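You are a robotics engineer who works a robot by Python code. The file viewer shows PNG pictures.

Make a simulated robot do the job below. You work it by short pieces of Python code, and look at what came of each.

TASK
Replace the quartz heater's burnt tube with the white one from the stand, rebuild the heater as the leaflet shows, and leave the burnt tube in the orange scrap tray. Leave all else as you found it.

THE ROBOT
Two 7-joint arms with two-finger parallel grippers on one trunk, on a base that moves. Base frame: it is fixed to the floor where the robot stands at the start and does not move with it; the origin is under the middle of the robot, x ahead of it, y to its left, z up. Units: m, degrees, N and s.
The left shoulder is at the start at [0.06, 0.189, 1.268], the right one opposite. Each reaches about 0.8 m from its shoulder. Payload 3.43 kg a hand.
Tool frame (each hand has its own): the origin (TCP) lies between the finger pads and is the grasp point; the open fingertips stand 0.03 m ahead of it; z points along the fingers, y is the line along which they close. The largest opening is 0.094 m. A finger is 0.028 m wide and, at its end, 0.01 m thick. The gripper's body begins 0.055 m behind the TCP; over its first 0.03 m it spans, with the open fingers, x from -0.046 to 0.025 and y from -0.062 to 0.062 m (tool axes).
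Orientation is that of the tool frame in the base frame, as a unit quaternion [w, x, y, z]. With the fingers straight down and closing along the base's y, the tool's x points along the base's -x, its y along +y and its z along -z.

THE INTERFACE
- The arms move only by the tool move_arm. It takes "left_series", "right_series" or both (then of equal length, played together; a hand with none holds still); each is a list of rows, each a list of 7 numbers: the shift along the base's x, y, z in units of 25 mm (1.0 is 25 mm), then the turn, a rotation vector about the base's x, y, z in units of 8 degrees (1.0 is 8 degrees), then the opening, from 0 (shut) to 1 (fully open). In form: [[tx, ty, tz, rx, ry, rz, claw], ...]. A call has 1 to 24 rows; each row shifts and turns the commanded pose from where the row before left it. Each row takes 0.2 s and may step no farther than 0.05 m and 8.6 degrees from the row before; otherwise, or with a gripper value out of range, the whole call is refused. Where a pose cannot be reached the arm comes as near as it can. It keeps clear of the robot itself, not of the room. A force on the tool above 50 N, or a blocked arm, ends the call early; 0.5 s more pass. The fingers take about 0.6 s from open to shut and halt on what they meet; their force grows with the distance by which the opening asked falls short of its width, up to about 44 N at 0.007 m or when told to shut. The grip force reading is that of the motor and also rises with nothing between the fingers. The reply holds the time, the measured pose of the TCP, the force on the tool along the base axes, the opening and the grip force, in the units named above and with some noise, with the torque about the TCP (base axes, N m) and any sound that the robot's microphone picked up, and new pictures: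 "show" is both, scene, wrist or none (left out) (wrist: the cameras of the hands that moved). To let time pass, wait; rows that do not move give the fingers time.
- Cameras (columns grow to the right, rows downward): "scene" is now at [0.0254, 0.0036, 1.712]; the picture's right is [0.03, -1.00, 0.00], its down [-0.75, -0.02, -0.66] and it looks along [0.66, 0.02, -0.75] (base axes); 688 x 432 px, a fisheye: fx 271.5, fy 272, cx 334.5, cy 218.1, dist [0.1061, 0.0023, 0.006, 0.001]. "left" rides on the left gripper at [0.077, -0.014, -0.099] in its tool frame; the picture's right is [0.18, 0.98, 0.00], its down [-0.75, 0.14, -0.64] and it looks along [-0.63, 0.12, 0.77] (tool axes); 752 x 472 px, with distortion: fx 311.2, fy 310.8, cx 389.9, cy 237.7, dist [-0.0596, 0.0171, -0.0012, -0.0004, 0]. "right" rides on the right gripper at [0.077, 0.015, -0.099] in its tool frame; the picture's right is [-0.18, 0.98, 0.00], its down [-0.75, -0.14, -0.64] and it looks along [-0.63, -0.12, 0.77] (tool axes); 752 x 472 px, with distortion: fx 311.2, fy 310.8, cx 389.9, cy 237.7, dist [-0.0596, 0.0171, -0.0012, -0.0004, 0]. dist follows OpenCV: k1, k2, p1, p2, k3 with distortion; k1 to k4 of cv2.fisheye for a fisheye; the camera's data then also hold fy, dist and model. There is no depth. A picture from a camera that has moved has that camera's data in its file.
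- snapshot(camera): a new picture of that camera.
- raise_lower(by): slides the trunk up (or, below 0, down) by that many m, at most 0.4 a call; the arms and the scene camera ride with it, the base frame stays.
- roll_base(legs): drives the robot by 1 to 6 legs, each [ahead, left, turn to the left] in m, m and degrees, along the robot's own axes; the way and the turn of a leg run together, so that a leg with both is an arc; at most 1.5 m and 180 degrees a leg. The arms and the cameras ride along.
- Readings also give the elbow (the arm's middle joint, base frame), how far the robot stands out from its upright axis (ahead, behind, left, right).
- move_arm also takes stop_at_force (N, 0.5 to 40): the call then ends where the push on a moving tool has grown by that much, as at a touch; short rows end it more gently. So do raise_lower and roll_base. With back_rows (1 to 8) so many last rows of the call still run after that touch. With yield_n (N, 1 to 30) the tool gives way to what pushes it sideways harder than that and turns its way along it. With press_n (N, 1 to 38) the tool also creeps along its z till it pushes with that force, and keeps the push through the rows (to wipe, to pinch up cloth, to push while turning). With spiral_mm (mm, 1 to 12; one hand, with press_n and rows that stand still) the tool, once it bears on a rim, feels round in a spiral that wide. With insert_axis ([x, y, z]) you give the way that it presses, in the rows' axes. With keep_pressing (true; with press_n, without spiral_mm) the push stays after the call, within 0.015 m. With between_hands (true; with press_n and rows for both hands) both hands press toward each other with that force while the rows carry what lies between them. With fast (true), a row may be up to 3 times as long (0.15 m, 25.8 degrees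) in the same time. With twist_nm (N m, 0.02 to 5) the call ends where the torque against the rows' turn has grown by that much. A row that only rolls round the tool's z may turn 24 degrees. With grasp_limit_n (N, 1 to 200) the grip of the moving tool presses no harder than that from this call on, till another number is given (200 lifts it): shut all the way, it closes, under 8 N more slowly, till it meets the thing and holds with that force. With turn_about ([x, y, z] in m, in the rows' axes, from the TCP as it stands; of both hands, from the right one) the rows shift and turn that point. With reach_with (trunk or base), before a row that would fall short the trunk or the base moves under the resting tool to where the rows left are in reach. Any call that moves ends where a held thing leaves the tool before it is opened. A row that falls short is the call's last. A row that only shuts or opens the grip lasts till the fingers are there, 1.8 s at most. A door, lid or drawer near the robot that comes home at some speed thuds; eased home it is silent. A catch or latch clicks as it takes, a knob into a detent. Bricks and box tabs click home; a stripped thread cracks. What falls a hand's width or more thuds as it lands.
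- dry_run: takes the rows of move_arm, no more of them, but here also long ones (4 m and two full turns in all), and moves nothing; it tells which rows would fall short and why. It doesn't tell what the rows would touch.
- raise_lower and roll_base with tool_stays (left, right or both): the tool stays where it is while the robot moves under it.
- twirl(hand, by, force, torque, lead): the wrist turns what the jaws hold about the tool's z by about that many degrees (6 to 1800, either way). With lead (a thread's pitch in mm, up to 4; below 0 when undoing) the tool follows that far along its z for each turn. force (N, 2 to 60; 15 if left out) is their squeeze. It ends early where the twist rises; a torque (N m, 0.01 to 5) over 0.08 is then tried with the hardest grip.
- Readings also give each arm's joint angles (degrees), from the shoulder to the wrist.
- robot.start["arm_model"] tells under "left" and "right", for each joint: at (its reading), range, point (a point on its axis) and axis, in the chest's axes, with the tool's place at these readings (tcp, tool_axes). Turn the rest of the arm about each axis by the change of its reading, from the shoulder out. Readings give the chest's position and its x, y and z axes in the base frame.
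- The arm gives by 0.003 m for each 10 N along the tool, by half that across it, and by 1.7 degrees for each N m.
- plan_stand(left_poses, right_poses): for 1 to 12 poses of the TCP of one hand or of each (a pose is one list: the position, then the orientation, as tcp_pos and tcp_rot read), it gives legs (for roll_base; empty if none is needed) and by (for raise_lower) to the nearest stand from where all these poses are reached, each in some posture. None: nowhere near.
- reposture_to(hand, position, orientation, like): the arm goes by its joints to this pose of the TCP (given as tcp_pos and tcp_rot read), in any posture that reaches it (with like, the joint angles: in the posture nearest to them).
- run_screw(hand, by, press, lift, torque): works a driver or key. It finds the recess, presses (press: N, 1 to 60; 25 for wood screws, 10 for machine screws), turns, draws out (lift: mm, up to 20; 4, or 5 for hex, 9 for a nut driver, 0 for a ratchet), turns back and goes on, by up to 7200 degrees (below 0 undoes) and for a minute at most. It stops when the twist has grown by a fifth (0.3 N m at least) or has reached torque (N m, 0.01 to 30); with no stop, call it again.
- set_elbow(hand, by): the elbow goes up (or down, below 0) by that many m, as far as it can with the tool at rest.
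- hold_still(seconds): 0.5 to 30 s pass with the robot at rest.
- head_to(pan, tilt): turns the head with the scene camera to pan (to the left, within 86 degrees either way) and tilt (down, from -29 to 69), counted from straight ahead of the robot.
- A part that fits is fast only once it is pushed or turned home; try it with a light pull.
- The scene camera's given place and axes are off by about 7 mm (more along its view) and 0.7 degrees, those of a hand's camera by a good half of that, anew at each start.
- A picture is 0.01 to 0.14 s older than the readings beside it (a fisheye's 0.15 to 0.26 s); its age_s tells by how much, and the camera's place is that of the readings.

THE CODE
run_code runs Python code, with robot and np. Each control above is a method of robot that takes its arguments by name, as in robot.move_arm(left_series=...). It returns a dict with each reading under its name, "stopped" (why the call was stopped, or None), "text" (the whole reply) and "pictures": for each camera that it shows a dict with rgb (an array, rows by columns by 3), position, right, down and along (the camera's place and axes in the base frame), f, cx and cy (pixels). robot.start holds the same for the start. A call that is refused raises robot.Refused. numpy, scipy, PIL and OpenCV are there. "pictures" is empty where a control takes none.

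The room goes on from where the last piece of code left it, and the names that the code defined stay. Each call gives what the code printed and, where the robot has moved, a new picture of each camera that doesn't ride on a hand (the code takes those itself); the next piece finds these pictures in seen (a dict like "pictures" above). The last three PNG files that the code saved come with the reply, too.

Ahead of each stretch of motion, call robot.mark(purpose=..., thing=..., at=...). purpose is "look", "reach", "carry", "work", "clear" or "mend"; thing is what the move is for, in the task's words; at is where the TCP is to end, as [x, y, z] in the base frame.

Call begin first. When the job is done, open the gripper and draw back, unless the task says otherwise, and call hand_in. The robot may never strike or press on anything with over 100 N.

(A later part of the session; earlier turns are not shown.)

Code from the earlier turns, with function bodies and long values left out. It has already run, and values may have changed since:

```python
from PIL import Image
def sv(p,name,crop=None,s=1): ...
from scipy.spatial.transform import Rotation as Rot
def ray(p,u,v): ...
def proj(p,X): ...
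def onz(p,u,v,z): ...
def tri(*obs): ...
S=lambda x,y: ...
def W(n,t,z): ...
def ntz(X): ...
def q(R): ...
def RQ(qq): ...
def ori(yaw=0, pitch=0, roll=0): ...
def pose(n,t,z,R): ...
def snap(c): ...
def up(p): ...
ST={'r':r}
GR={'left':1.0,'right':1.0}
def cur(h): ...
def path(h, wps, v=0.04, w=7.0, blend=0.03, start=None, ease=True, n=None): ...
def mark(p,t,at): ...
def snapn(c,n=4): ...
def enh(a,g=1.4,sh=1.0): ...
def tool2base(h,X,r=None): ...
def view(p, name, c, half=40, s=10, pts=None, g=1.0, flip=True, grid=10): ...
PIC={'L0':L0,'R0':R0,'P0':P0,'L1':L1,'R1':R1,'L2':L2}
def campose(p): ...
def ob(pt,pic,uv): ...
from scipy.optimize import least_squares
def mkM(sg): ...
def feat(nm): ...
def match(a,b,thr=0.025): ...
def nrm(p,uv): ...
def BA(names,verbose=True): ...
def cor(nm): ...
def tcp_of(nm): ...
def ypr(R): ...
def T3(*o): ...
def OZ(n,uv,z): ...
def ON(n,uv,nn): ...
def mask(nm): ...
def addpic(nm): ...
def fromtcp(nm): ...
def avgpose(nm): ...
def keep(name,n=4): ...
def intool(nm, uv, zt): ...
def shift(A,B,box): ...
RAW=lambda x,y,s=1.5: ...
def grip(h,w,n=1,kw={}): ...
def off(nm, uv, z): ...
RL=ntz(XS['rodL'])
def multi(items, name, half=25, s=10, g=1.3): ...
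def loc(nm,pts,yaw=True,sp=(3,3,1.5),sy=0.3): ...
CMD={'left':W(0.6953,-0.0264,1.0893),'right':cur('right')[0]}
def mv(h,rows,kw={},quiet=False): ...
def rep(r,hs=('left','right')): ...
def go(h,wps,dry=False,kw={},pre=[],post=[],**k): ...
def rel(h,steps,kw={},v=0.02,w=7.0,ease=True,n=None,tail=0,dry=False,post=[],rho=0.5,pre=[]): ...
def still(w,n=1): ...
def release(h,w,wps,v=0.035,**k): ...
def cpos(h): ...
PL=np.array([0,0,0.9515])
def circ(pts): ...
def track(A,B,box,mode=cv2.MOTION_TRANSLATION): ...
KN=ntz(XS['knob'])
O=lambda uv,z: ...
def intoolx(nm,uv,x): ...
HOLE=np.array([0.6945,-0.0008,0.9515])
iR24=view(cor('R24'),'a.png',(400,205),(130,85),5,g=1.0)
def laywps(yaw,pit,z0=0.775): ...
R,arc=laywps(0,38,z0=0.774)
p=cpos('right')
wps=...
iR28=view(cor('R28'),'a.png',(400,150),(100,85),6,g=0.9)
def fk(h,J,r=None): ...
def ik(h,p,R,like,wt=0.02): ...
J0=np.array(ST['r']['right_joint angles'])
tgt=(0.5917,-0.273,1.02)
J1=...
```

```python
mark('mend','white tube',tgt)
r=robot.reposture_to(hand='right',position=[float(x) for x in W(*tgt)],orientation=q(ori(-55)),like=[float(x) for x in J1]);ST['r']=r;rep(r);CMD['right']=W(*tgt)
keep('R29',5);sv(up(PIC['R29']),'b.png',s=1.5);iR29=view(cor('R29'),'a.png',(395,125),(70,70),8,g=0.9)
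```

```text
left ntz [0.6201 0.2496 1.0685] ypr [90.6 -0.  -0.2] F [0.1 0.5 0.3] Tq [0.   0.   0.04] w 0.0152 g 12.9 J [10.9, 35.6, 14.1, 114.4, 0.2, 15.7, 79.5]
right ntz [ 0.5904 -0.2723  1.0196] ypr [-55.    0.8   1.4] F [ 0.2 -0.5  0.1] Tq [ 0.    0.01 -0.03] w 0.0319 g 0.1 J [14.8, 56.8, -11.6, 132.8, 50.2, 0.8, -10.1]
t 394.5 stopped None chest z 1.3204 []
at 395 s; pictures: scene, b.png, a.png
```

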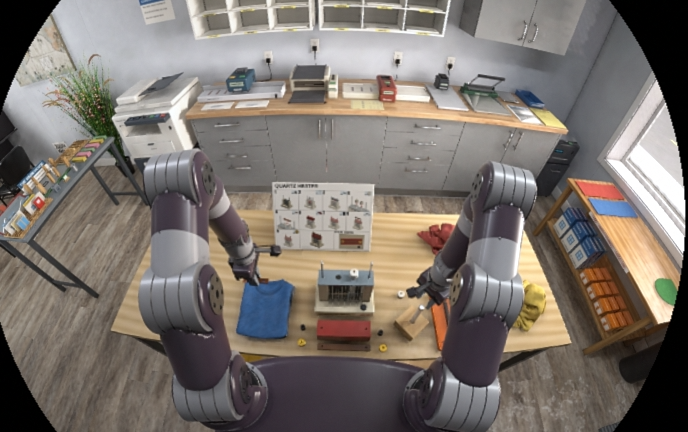

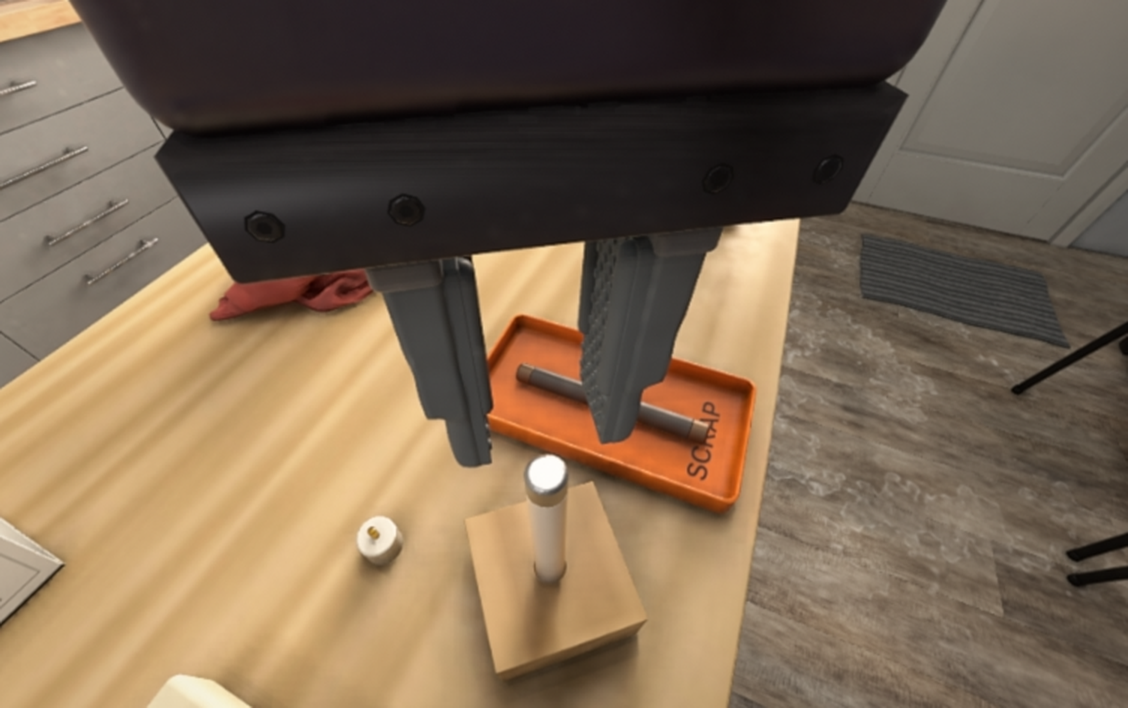

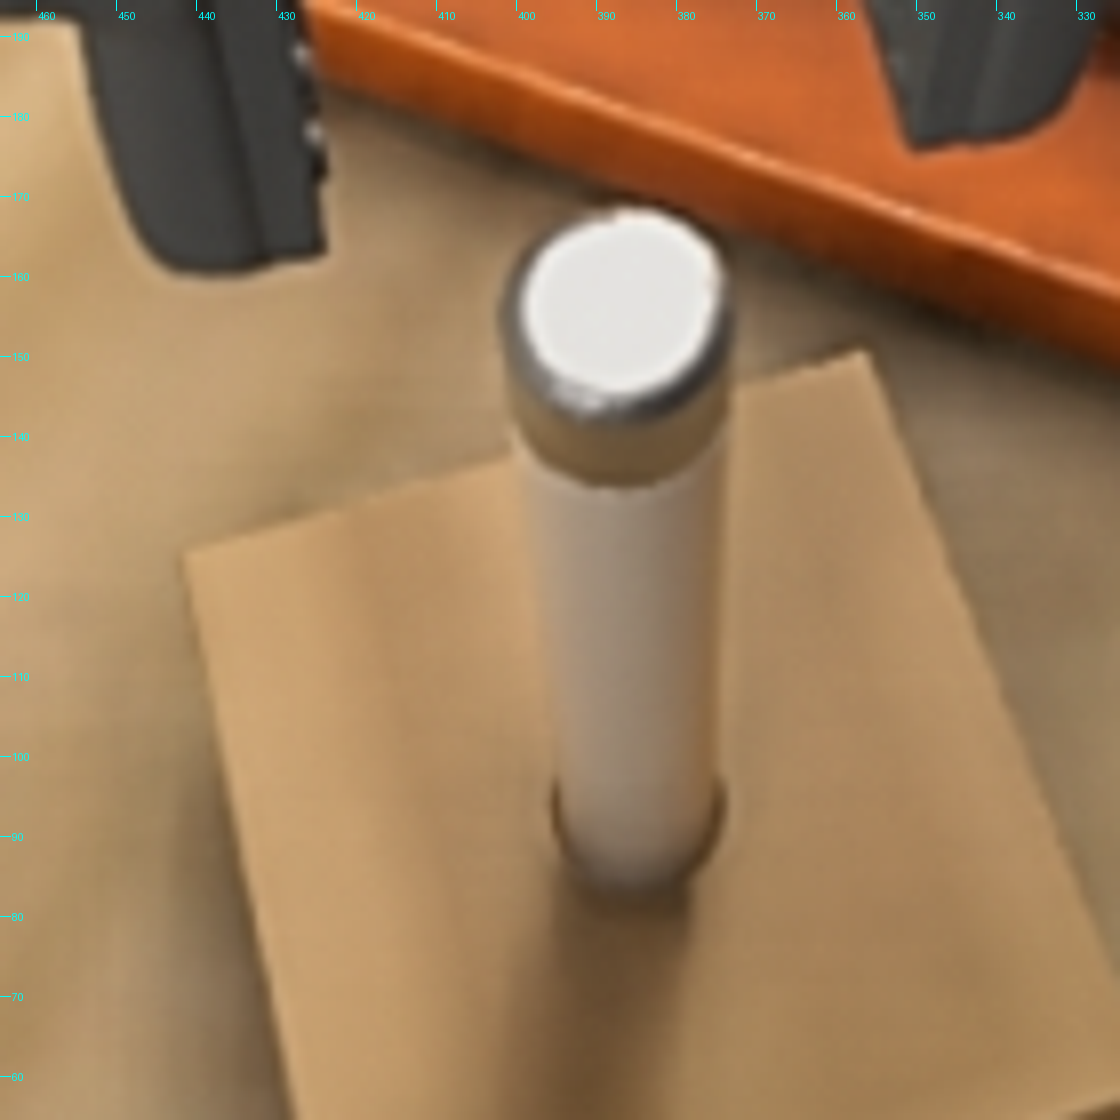

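```python
print(T3(('R28',iR28(364,945)),('R29',iR29(621,303))),T3(('R29',iR29(621,303)),('R9',RAW(584,533)),('R19',RAW(814,232))))
print('top',OZ('R29',iR29(621,303),0.9467),'foot',OZ('R29',iR29(639,805),0.816),'tcp',ntz(tcp_of('R29')[0]))
mark('reach','white tube',(0.5917,-0.273,0.953))
d=off('R29',iR29(621,303),0.9467);print(d)
r=rel('right',[((d[0],d[1],-0.033),None,0.034)],v=0.012)
keep('R30',4);iR30=view(cor('R30'),'a.png',(395,145),(70,70),8,g=0.9)
```

```text
(array([ 0.5908, -0.2755,  0.9452]), [0.0, 0.0]) (array([ 0.5914, -0.2748,  0.9453]), [0.0008, 0.0007, 0.0006])
top [ 0.5906 -0.2748  0.9467] foot [ 0.5911 -0.2753  0.816 ] tcp [ 0.5903 -0.2723  1.02  ]
[ 0.0003 -0.0026 -0.0733]
right ntz [ 0.5896 -0.2748  0.9849] ypr [-55.1   0.7   1.5] F [-0.3  0.1  0.3] Tq [0.01 0.02 0.02] w 0.0358 g 0.1 J [15.3, 45.0, 18.5, 114.5, 56.5, 0.8, -16.9]
t 396.6 stopped None chest z 1.3073 []
   track err mm [-1.7  0.5 -1.9]
at 397 s; pictures: scene, a.png
```

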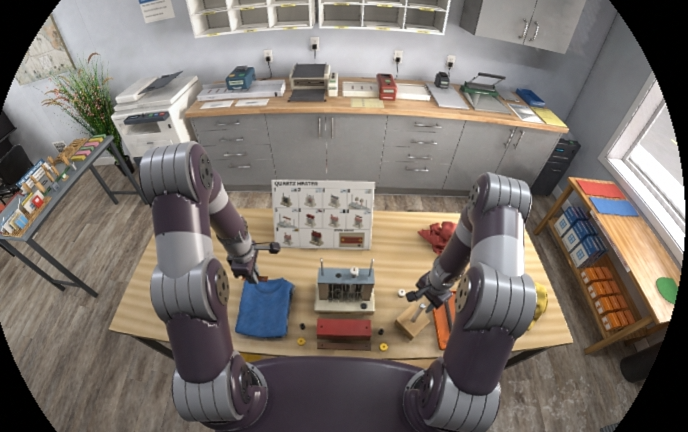

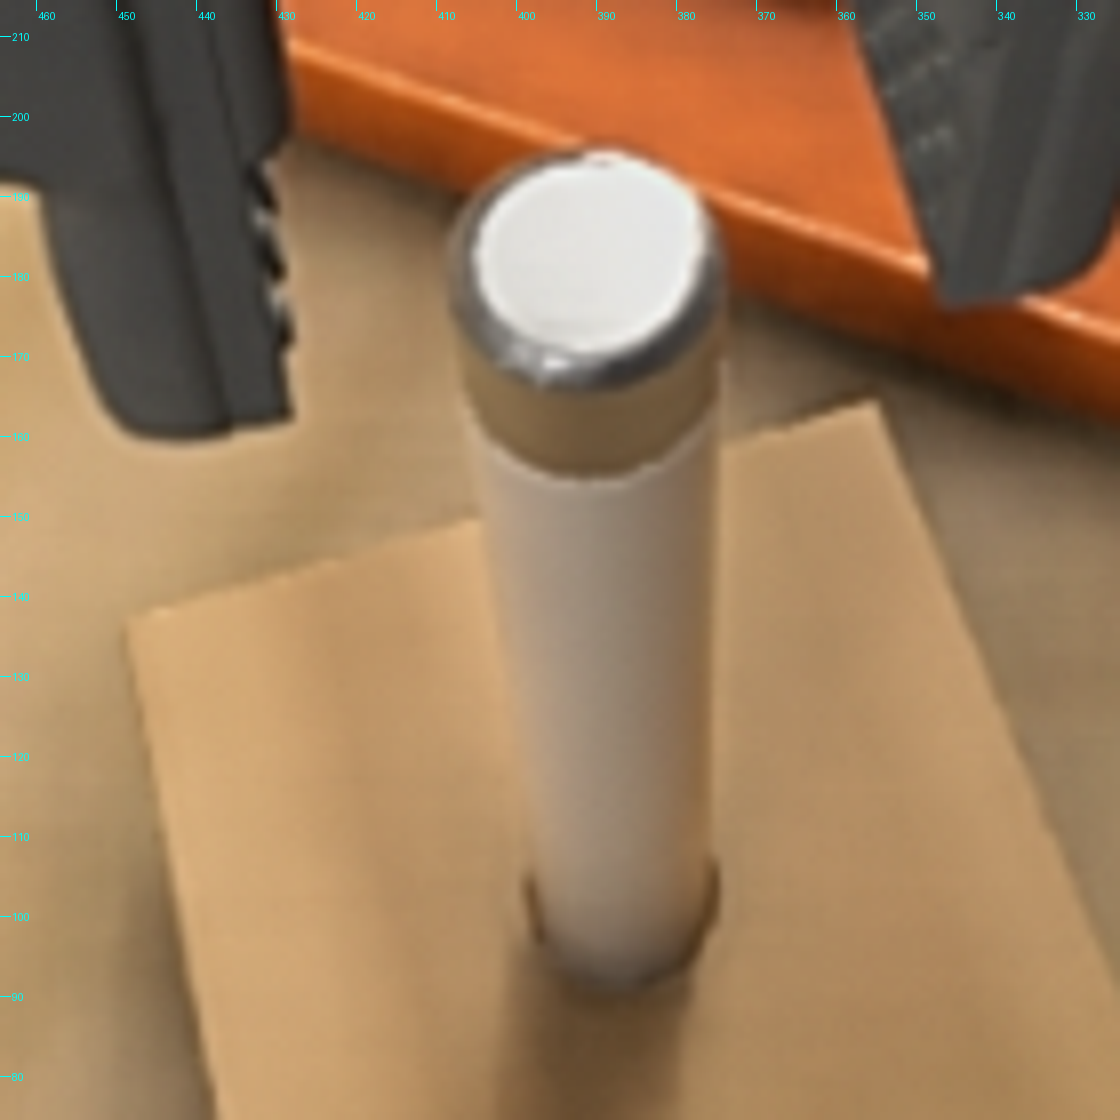

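```python
print(T3(('R28',iR28(364,945)),('R29',iR29(621,303)),('R30',iR30(589,250))))
d=off('R30',iR30(589,250),0.9457);print(d)
dR=ori(-55)*cur('right')[1].inv()
st=[((d[0],d[1],-0.012),dR,0.032),((d[0],d[1],d[2]+0.006),dR,0.028)]
rel('right',st+[((d[0],d[1],0.05),dR),((0.04,0.05,0.19),dR),((0.06,0.2,0.19),dR),((0.10,0.274,0.17),dR)],dry=True,v=0.03)
r=rel('right',st,v=0.008)
keep('R31',4);iR31=view(cor('R31'),'a.png',(395,175),(70,80),7,g=0.9,pts=proj(cor('R31'),[tcp_of('R31')[0]+tcp_of('R31')[1].apply([0,0,z]) for z in (0.006,0.05,0.136)]))
```

```text
(array([ 0.5907, -0.2754,  0.9457]), [0.0, 0.0001, 0.0001])
[ 0.0009 -0.0004 -0.0398]
19 every row is in reach
right ntz [ 0.5895 -0.2737  0.9513] ypr [-55.1   0.2  -0.2] F [-0.5 -0.2 -0.6] Tq [-0.02  0.03 -0.01] w 0.0287 g 0.1 J [14.7, 50.6, 20.3, 109.0, 55.3, -0.3, -15.1]
t 398.1 stopped None chest z 1.3073 []
   track err mm [-1.9  1.7 -0.7]
at 398 s; pictures: scene, a.png
```

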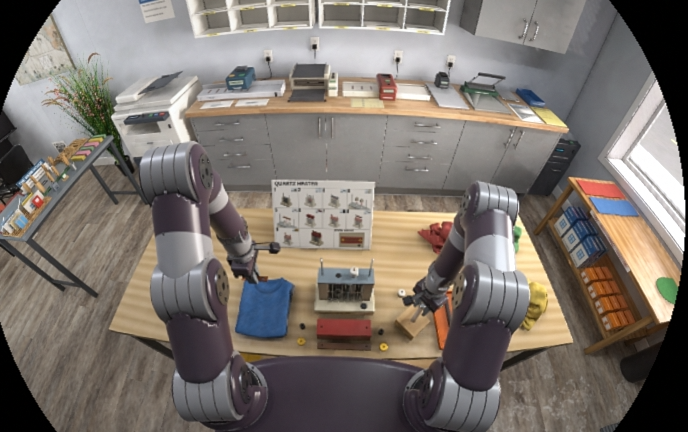

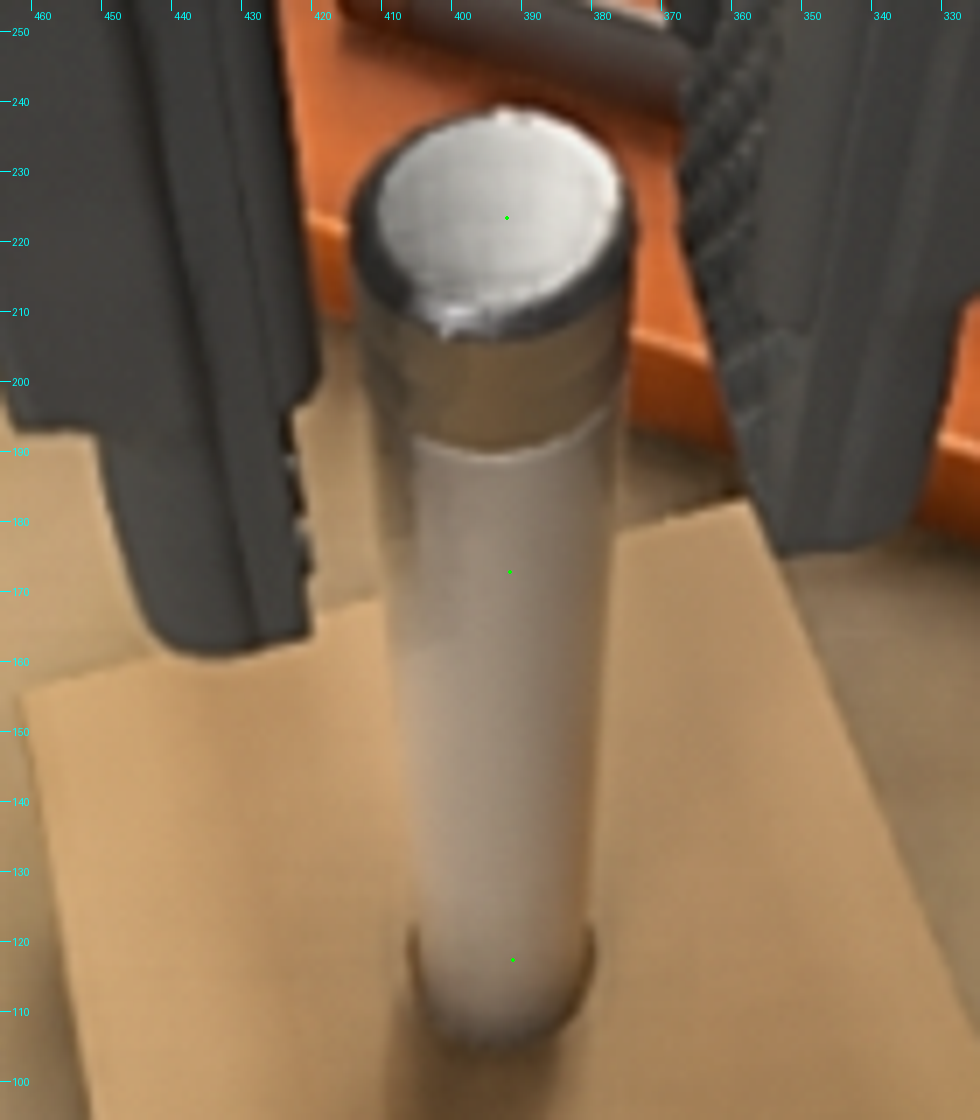

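```python
r=rel('right',[((0.0006,0.0001,0),None,0.024)],n=1,rho=1,post=still(0,2),kw=dict(grasp_limit_n=15))
assert 0.015<r['right_gripper_width']<0.02
keep('R32',3)
mark('carry','white tube',(HOLE[0],HOLE[1],0.989))
p=cpos('right')
wps=[(p+[0,0,0.05],None,None,0.012),((0.60,-0.255,1.10),),((0.62,-0.16,1.165),),((0.645,-0.04,1.17),),((0.68,-0.003,1.16),None,None,0.025),((0.6932,-0.0015,1.138),ori(-55),None,0.015)]
go('right',wps,dry=True)
```

```text
right ntz [ 0.5911 -0.2741  0.9514] ypr [-55.    0.3  -0.4] F [ 0.4 -0.8  2. ] Tq [-0.09 -0.11 -0.02] w 0.0169 g 12.2 J [14.5, 52.6, 16.7, 111.0, 55.5, -0.5, -15.1]
t 399.7 stopped None chest z 1.3074 []
   track err mm [-0.9  1.3 -0.6]
18 every row is in reach
at 400 s; pictures: scene
```

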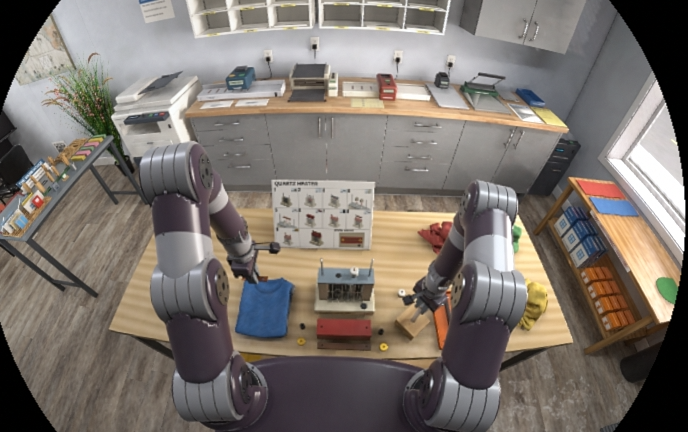

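```python
r=go('right',wps[:1],ease=False,kw=dict(stop_at_force=6))
keep('R33',3);sv(up(PIC['R33']),'c.png',s=1.5)
assert not r['stopped'] and r['right_ft_force'][2]>-2.5
r=go('right',wps[1:])
keep('R34',6);sv(up(PIC['R34']),'b.png',s=1.5);iR34=view(cor('R34'),'a.png',(405,110),(60,50),10,g=1.0)
```

```text
right ntz [ 0.5909 -0.2753  1.0018] ypr [-55.1   0.1   0.4] F [0.6 0.5 0.3] Tq [-0.03  0.01 -0.01] w 0.0169 g 12.5 J [15.0, 59.2, -12.4, 131.3, 10.3, 1.5, 29.6]
t 402.5 stopped None chest z 1.3121 []
   track err mm [-1.1  0.  -0.2]
right ntz [ 0.6914 -0.0007  1.1363] ypr [-55.1   0.1  -0.6] F [ 0.5  0.3 -0.4] Tq [0.01 0.01 0.  ] w 0.0169 g 12.7 J [-25.0, 53.0, -18.7, 103.6, -0.2, 42.5, 80.1]
t 406.4 stopped None chest z 1.3111 []
   track err mm [-1.8  0.8 -1.7]
at 406 s; pictures: scene, c.png, b.png, a.png
```

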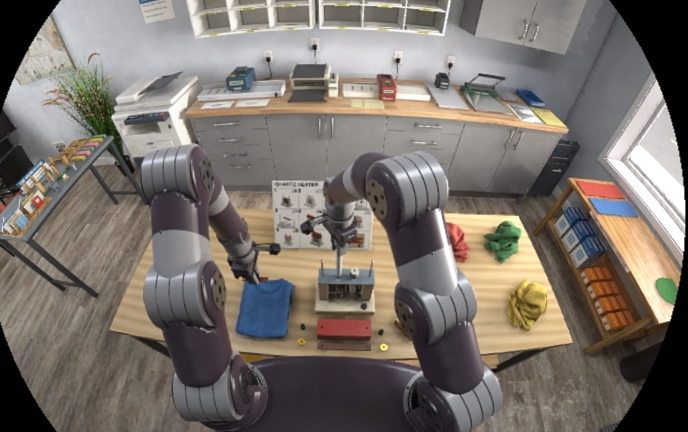

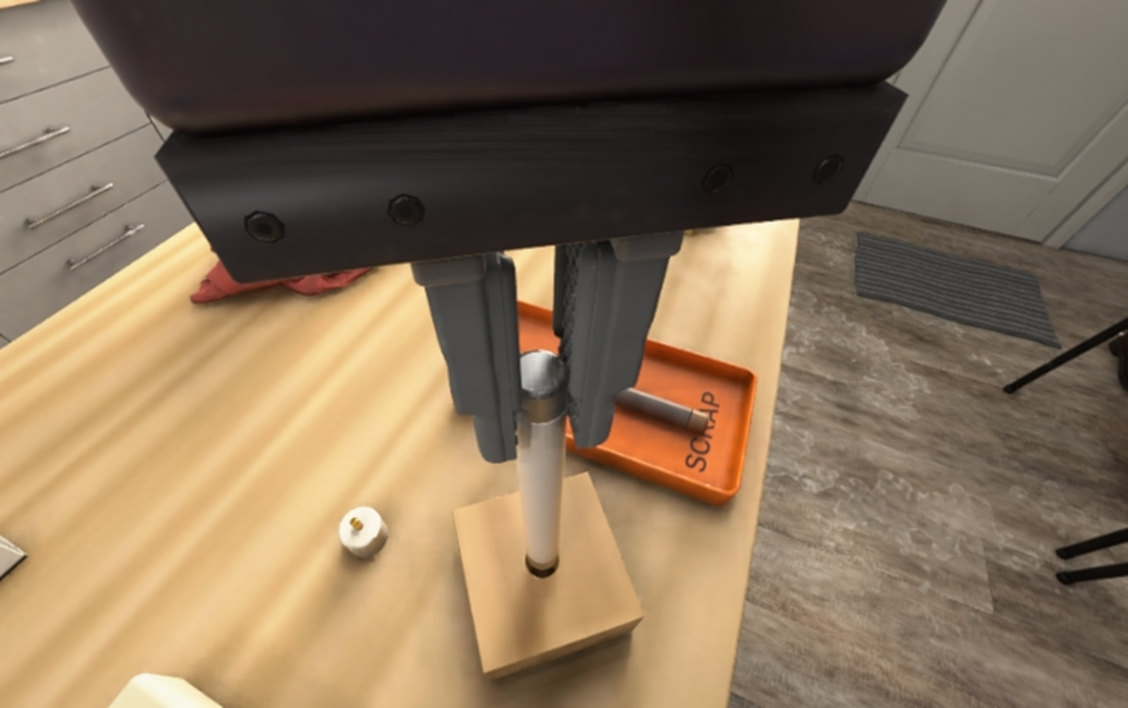

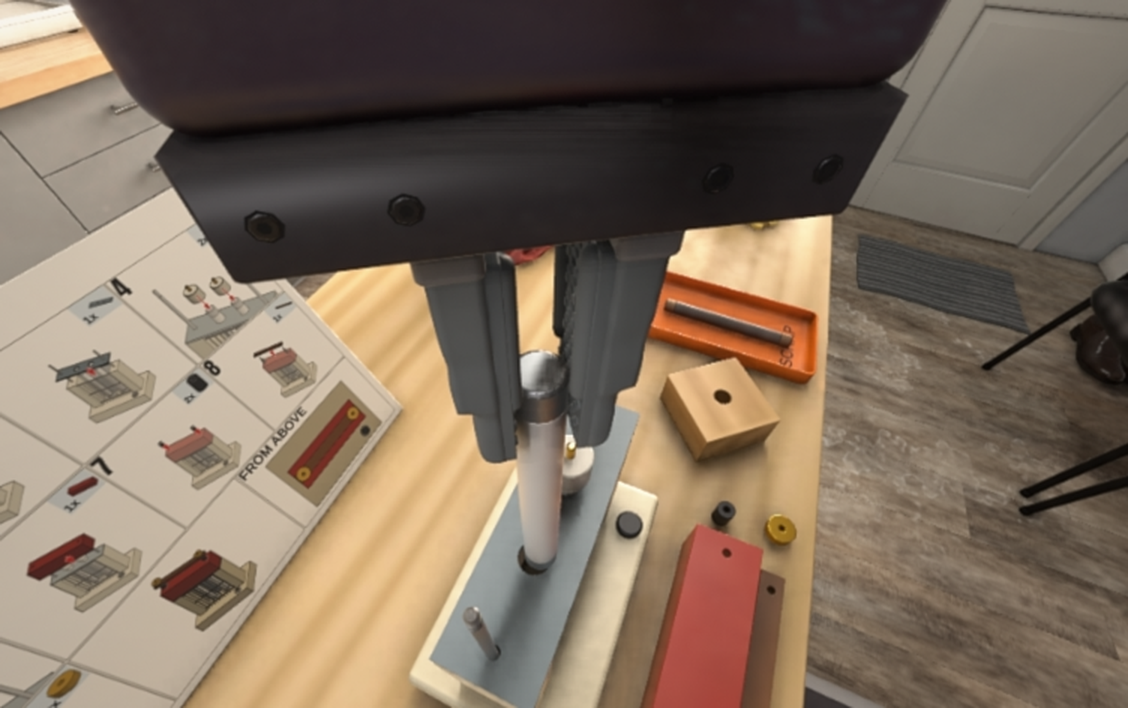

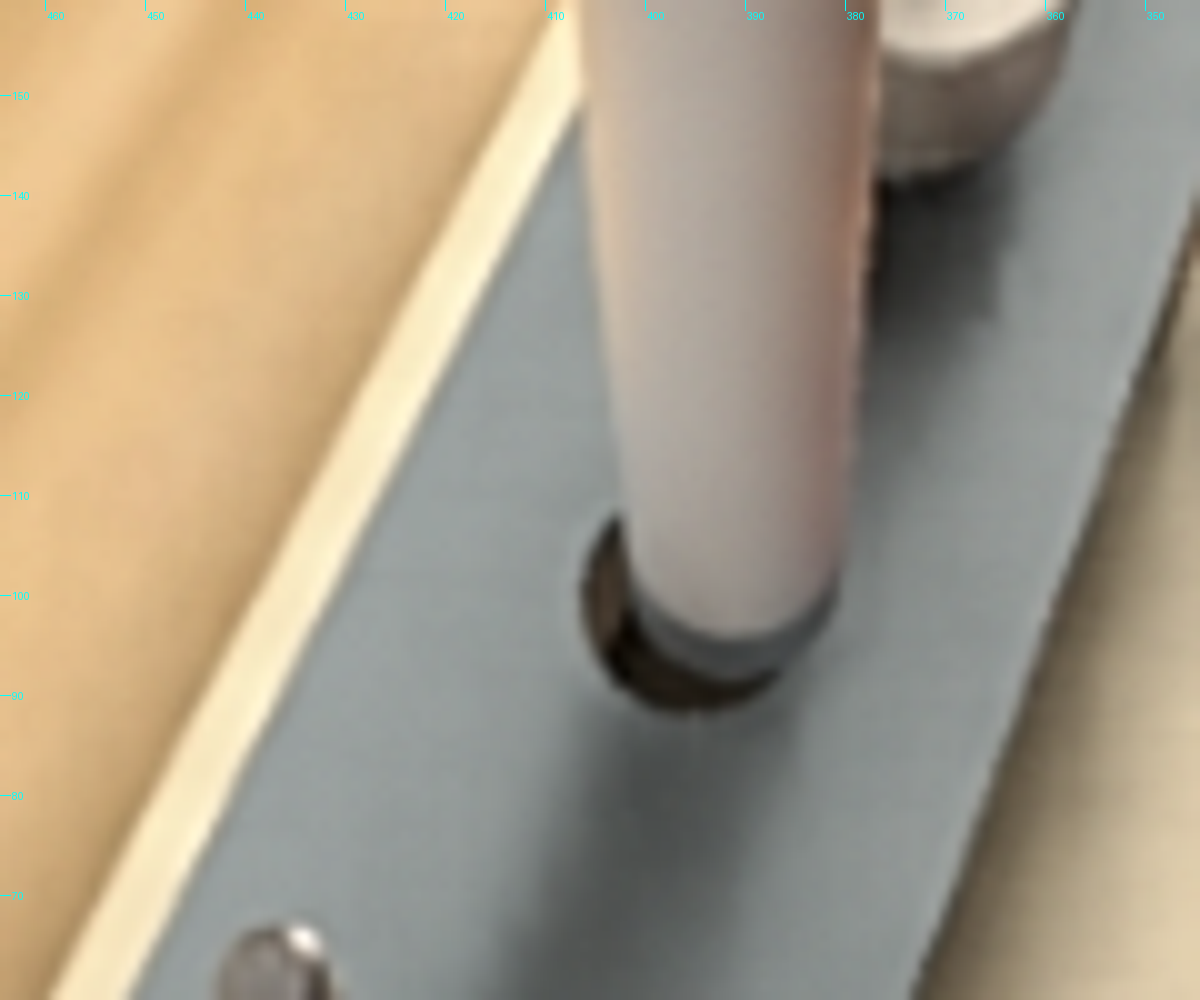

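```python
def circ_r(P,r):
    P=np.array(P)[:,:2];return least_squares(lambda c:np.linalg.norm(P-c,axis=1)-r,P.mean(0)+(circ(P)[0]-P.mean(0))).x
t34,Rt34=tcp_of('R34')
t,y=loc('R34',[(RL,iR34(265,968)),(RL*[1,1,0]+PL,RAW(493,653)),(KN,RAW(629,521))]);dd=t-ntz(t34)
hp=[OZ('R34',iR34(*uv),0.9515-dd[2])+dd for uv in((620,512),(588,555),(580,595),(592,650),(630,693),(690,713),(745,700),(778,677))]
print('hole',circ(hp),circ_r(hp,0.01))
fp_=[intool('R34',iR34(*uv),0.1575) for uv in((632,575),(660,612),(695,631),(735,638),(780,627),(815,600),(836,565))]
print('foot',circ(fp_),circ_r(fp_,0.009))
i2=view(cor('R34'),'a.png',(392,210),(30,35),14,g=1.0,pts=proj(cor('R34'),[t34+Rt34.apply([0.009*np.cos(a),0.009*np.sin(a),0.0195]) for a in np.linspace(-1.5,1.5,9)]+[t34+Rt34.apply([0,0,0.006])]))
```

```text
loc R34 corr mm/deg [ 0.75  1.63 -1.27 -0.22] res px [-0.2  0.4  0.2 -0.4  0.2 -0.5] tcp [ 0.6918 -0.      1.1348] ypr [-55.2666   0.08    -0.62  ]
hole (array([ 0.6939, -0.0009]), np.float64(0.009762861230201437)) [ 0.6938 -0.0012]
foot (array([0.0006, 0.0002]), np.float64(0.008897240675260813)) [0.0005 0.0002]
at 406 s; pictures: a.png
```

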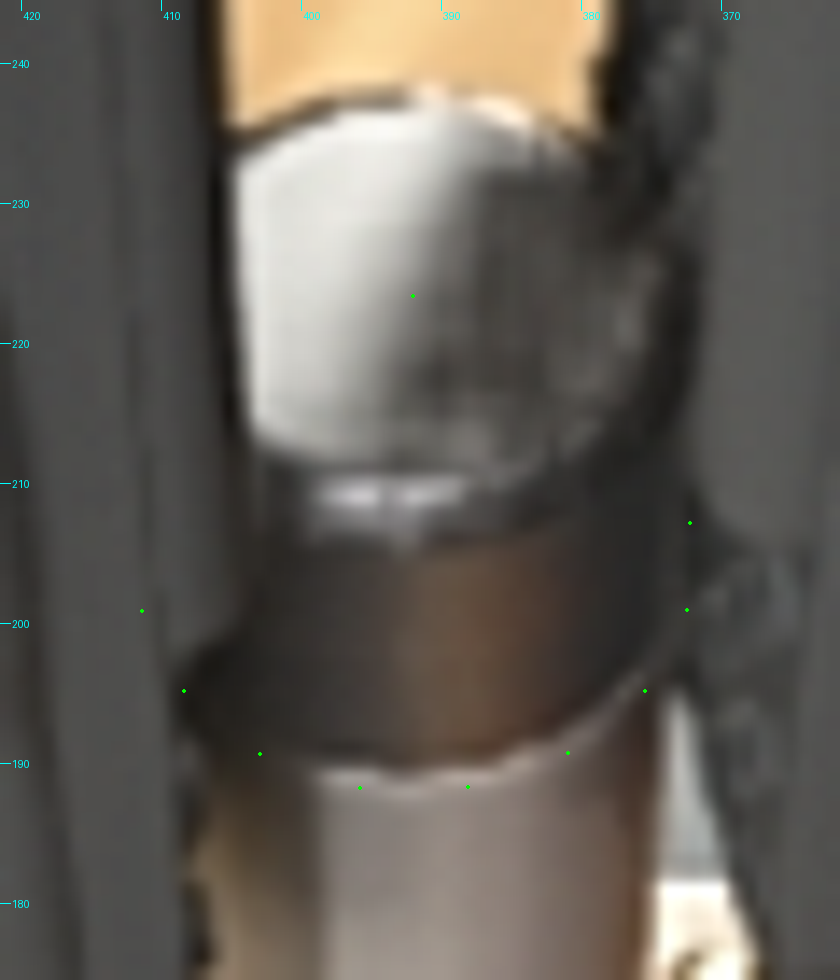

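```python
dR=ori(-55)*Rt34.inv()
r=rel('right',[((0.0024,-0.0016,-0.008),dR)],n=3,rho=0.8)
keep('R35',6);iR35=view(cor('R35'),'a.png',(405,110),(60,50),10,g=1.0)
```

```text
right ntz [ 0.6936 -0.0015  1.1297] ypr [-54.6  -0.2   0.1] F [0.4 0.3 0.1] Tq [-0.03  0.02 -0.02] w 0.0169 g 12.2 J [-24.7, 53.5, -18.3, 103.6, 0.2, 41.0, 79.1]
t 407.5 stopped None chest z 1.3111 []
   track err mm [-1.6  1.4  0. ]
at 407 s; pictures: scene, a.png
```

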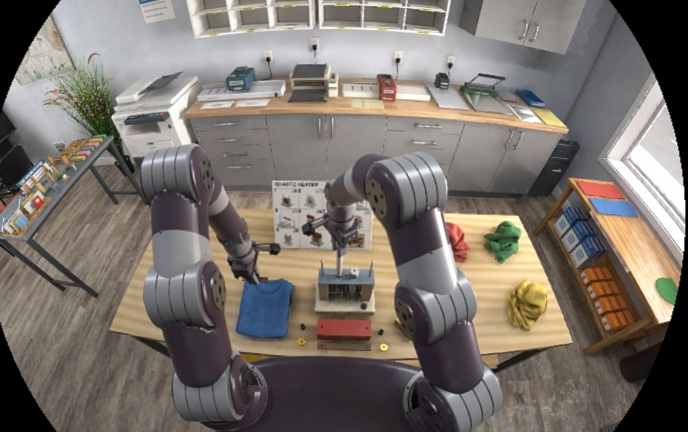

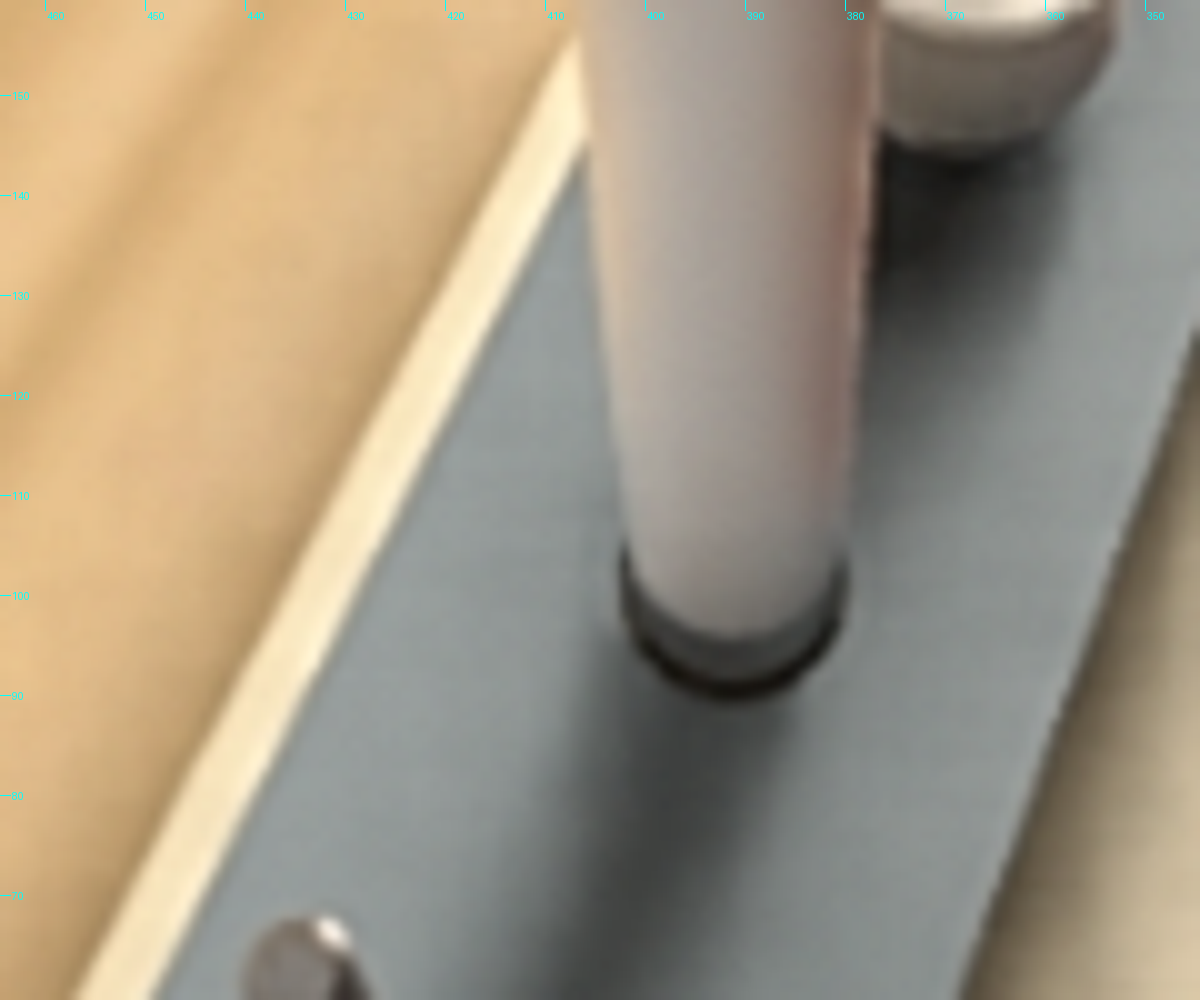

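```python
r=rel('right',[((0,0,-0.146),None,None)],v=0.008,rho=1,kw=dict(stop_at_force=4),ease=False)
keep('R36',5);iR36=view(cor('R36'),'a.png',(420,205),(130,85),5,g=1.0);print(ntz(tcp_of('R36')[0]))
```

```text
right ntz [ 0.6941 -0.0023  0.9907] ypr [-54.6  -0.2   0. ] F [-1.3  0.7  0.5] Tq [0.03 0.03 0.02] w 0.017 g 12.4 J [-24.7, 69.2, -11.3, 95.6, 0.5, 26.4, 78.7]
t 414.0 stopped stopped in row 19 (right hand): the force on the tool changed by as much as was asked; the commanded pose now lies on the row's line, as far along as the tool got chest z 1.3111 []
   track err mm [0. 0. 0.]
[ 0.6937 -0.0022  0.9911]
at 414 s; pictures: scene, a.png
```

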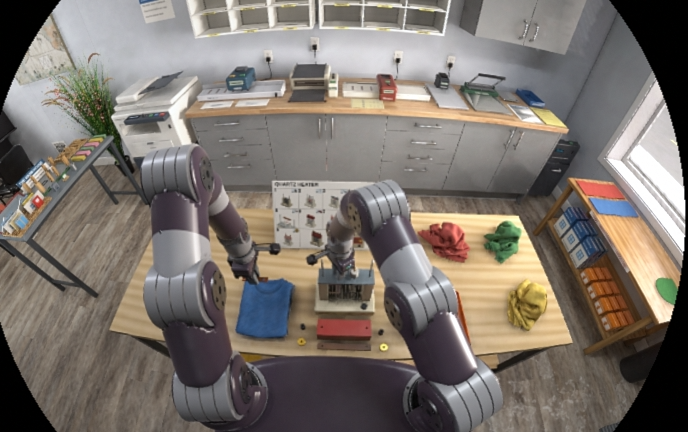

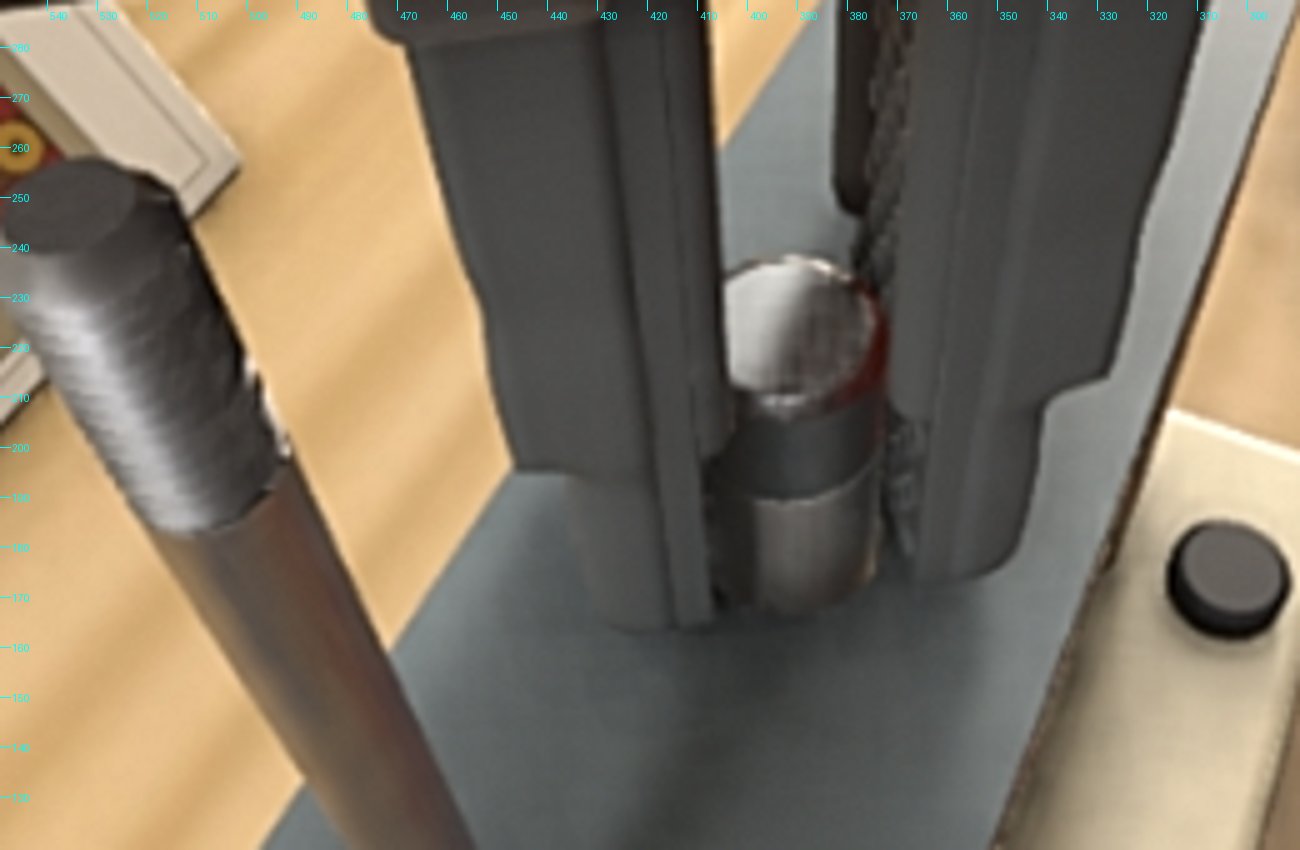

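```python
ta,_=loc('R36',[(RL,iR36(70,208)),(KN,iR36(1229,567))]);za=intoolx('R36',iR36(790,499),0.009)
tb,_=loc('R24',[(RL,iR24(28,303)),(KN,iR24(1116,579))]);zb=intoolx('R24',iR24(692,548),0.009)
print(ta[2]-za[2],tb[2]-zb[2],za,zb)
```

```text
loc R36 corr mm/deg [ 1.32  1.15 -0.2  -0.11] res px [-0.   0.   0.1 -0.2] tcp [ 0.6951 -0.001   0.9909] ypr [-54.6523  -0.22     0.01  ]
loc R24 corr mm/deg [ 3.08 -0.32 -0.67 -0.09] res px [-0.   0.1  0.2 -0.3] tcp [ 0.6944 -0.0009  0.9962] ypr [-55.0865  -0.03    -0.13  ]
0.9730517462886168 0.9698424805133693 [0.009  0.0015 0.0178] [0.009  0.0014 0.0263]
at 414 s; pictures: none, as the robot has not moved
```

```python
def ring(nm,z,r,c=(0,0),a0=-1.5,a1=1.5,n=9):
    t_,R_=tcp_of(nm);return proj(cor(nm),[t_+R_.apply([c[0]+r*np.cos(a),c[1]+r*np.sin(a),z]) for a in np.linspace(a0,a1,n)])
ims=[]
for nm,zt,zp in(('R24',0.9962-0.983,0.9962-0.9515),('R36',0.9909-0.983,0.9909-0.9515),('R31',0.0056,0.04)):
    pts=np.r_[ring(nm,zt,0.0075,a0=0,a1=6.28,n=16),ring(nm,zt+0.013,0.009),ring(nm,zp,0.01)]
    view(cor(nm),'a.png',(392,200),(25,45),10,g=1.5 if nm=='R24' else 1.0,pts=pts);ims.append(np.array(Image.open('a.png')))
sv(np.concatenate(ims,1),'a.png')
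```

```text
at 414 s; pictures: a.png
```

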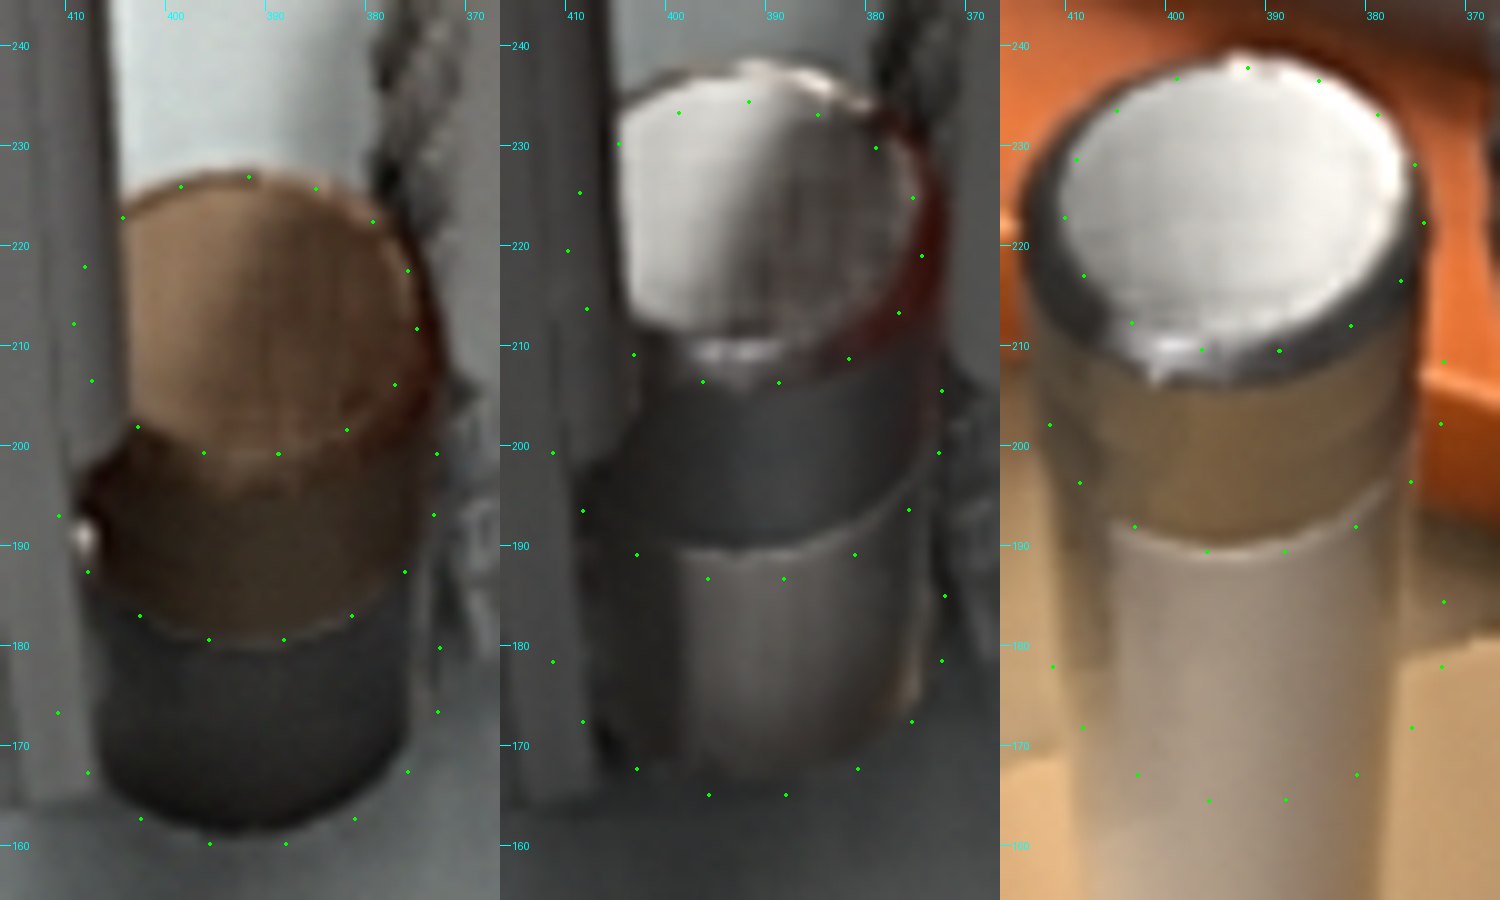

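```python
mark('work','white tube',(HOLE[0],HOLE[1],0.988))
r=rel('right',[((-0.0003,0.0003,-0.0045),None,None)],n=3,rho=1,ease=False,tail=2)
keep('R37',5);iR37=view(cor('R37'),'a.png',(420,205),(130,85),5,g=1.0);print(ntz(tcp_of('R37')[0]),track('R36','R37',(378,186,402,240)))
```

```text
right ntz [ 0.6942 -0.0021  0.9905] ypr [-54.6  -0.2   0.1] F [-2.3  0.1 11.5] Tq [-0.04  0.07  0.04] w 0.017 g 12.9 J [-24.7, 69.5, -11.3, 95.2, 0.5, 26.5, 78.7]
t 415.0 stopped None chest z 1.312 []
   track err mm [ 0.4 -0.1  4.3]
[ 0.6934 -0.0022  0.9904] (array([0.03, 0.05]), 0.997)
at 415 s; pictures: scene, a.png
```

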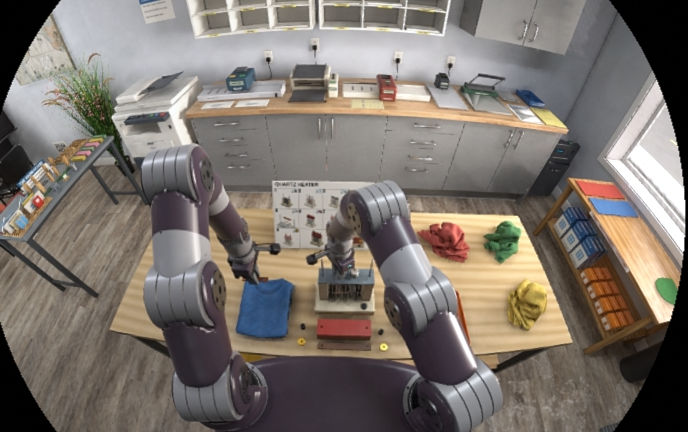

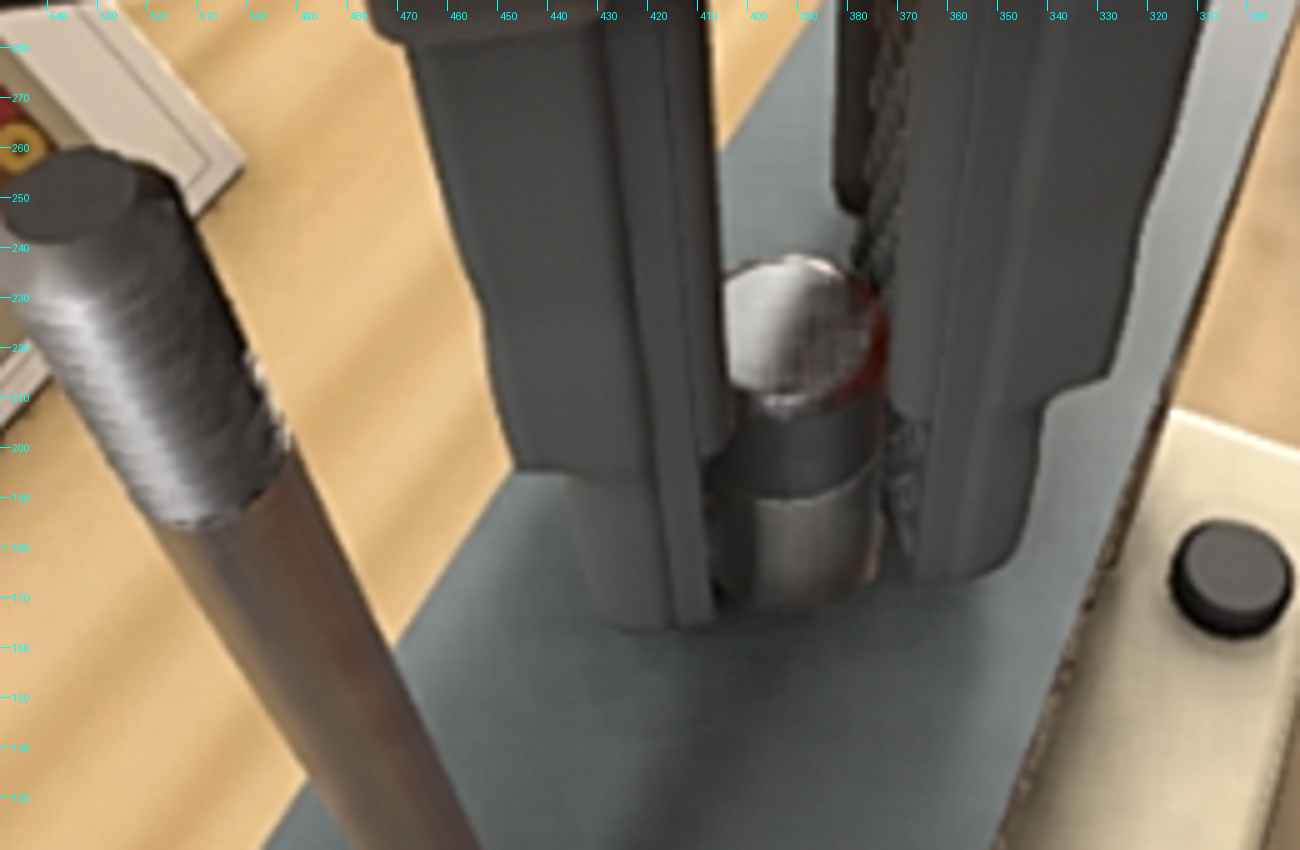

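```python
mark('clear','white tube',(HOLE[0],HOLE[1],1.034))
rows=[[0,0,0.004/0.025,0,0,0,0]]+still(0.032)
GR['right']=0.032/0.094
rows+=path('right',[(ntz(cur('right')[0])+[0,0,0.043],)],v=0.015)
r=mv('right',rows)
keep('R38',6);iR38=view(cor('R38'),'a.png',(400,175),(130,85),5,g=1.0)
```

```text
right ntz [ 0.6934 -0.0011  1.0337] ypr [-54.6  -0.2   0.1] F [ 0.3 -0.6 -0.2] Tq [-0.   -0.01  0.01] w 0.0321 g 0.0 J [-24.8, 63.1, -11.8, 98.8, 0.3, 29.7, 79.0]
t 417.1 stopped None chest z 1.3118 []
   track err mm [-0.4  0.9  0.5]
at 417 s; pictures: scene, a.png
```

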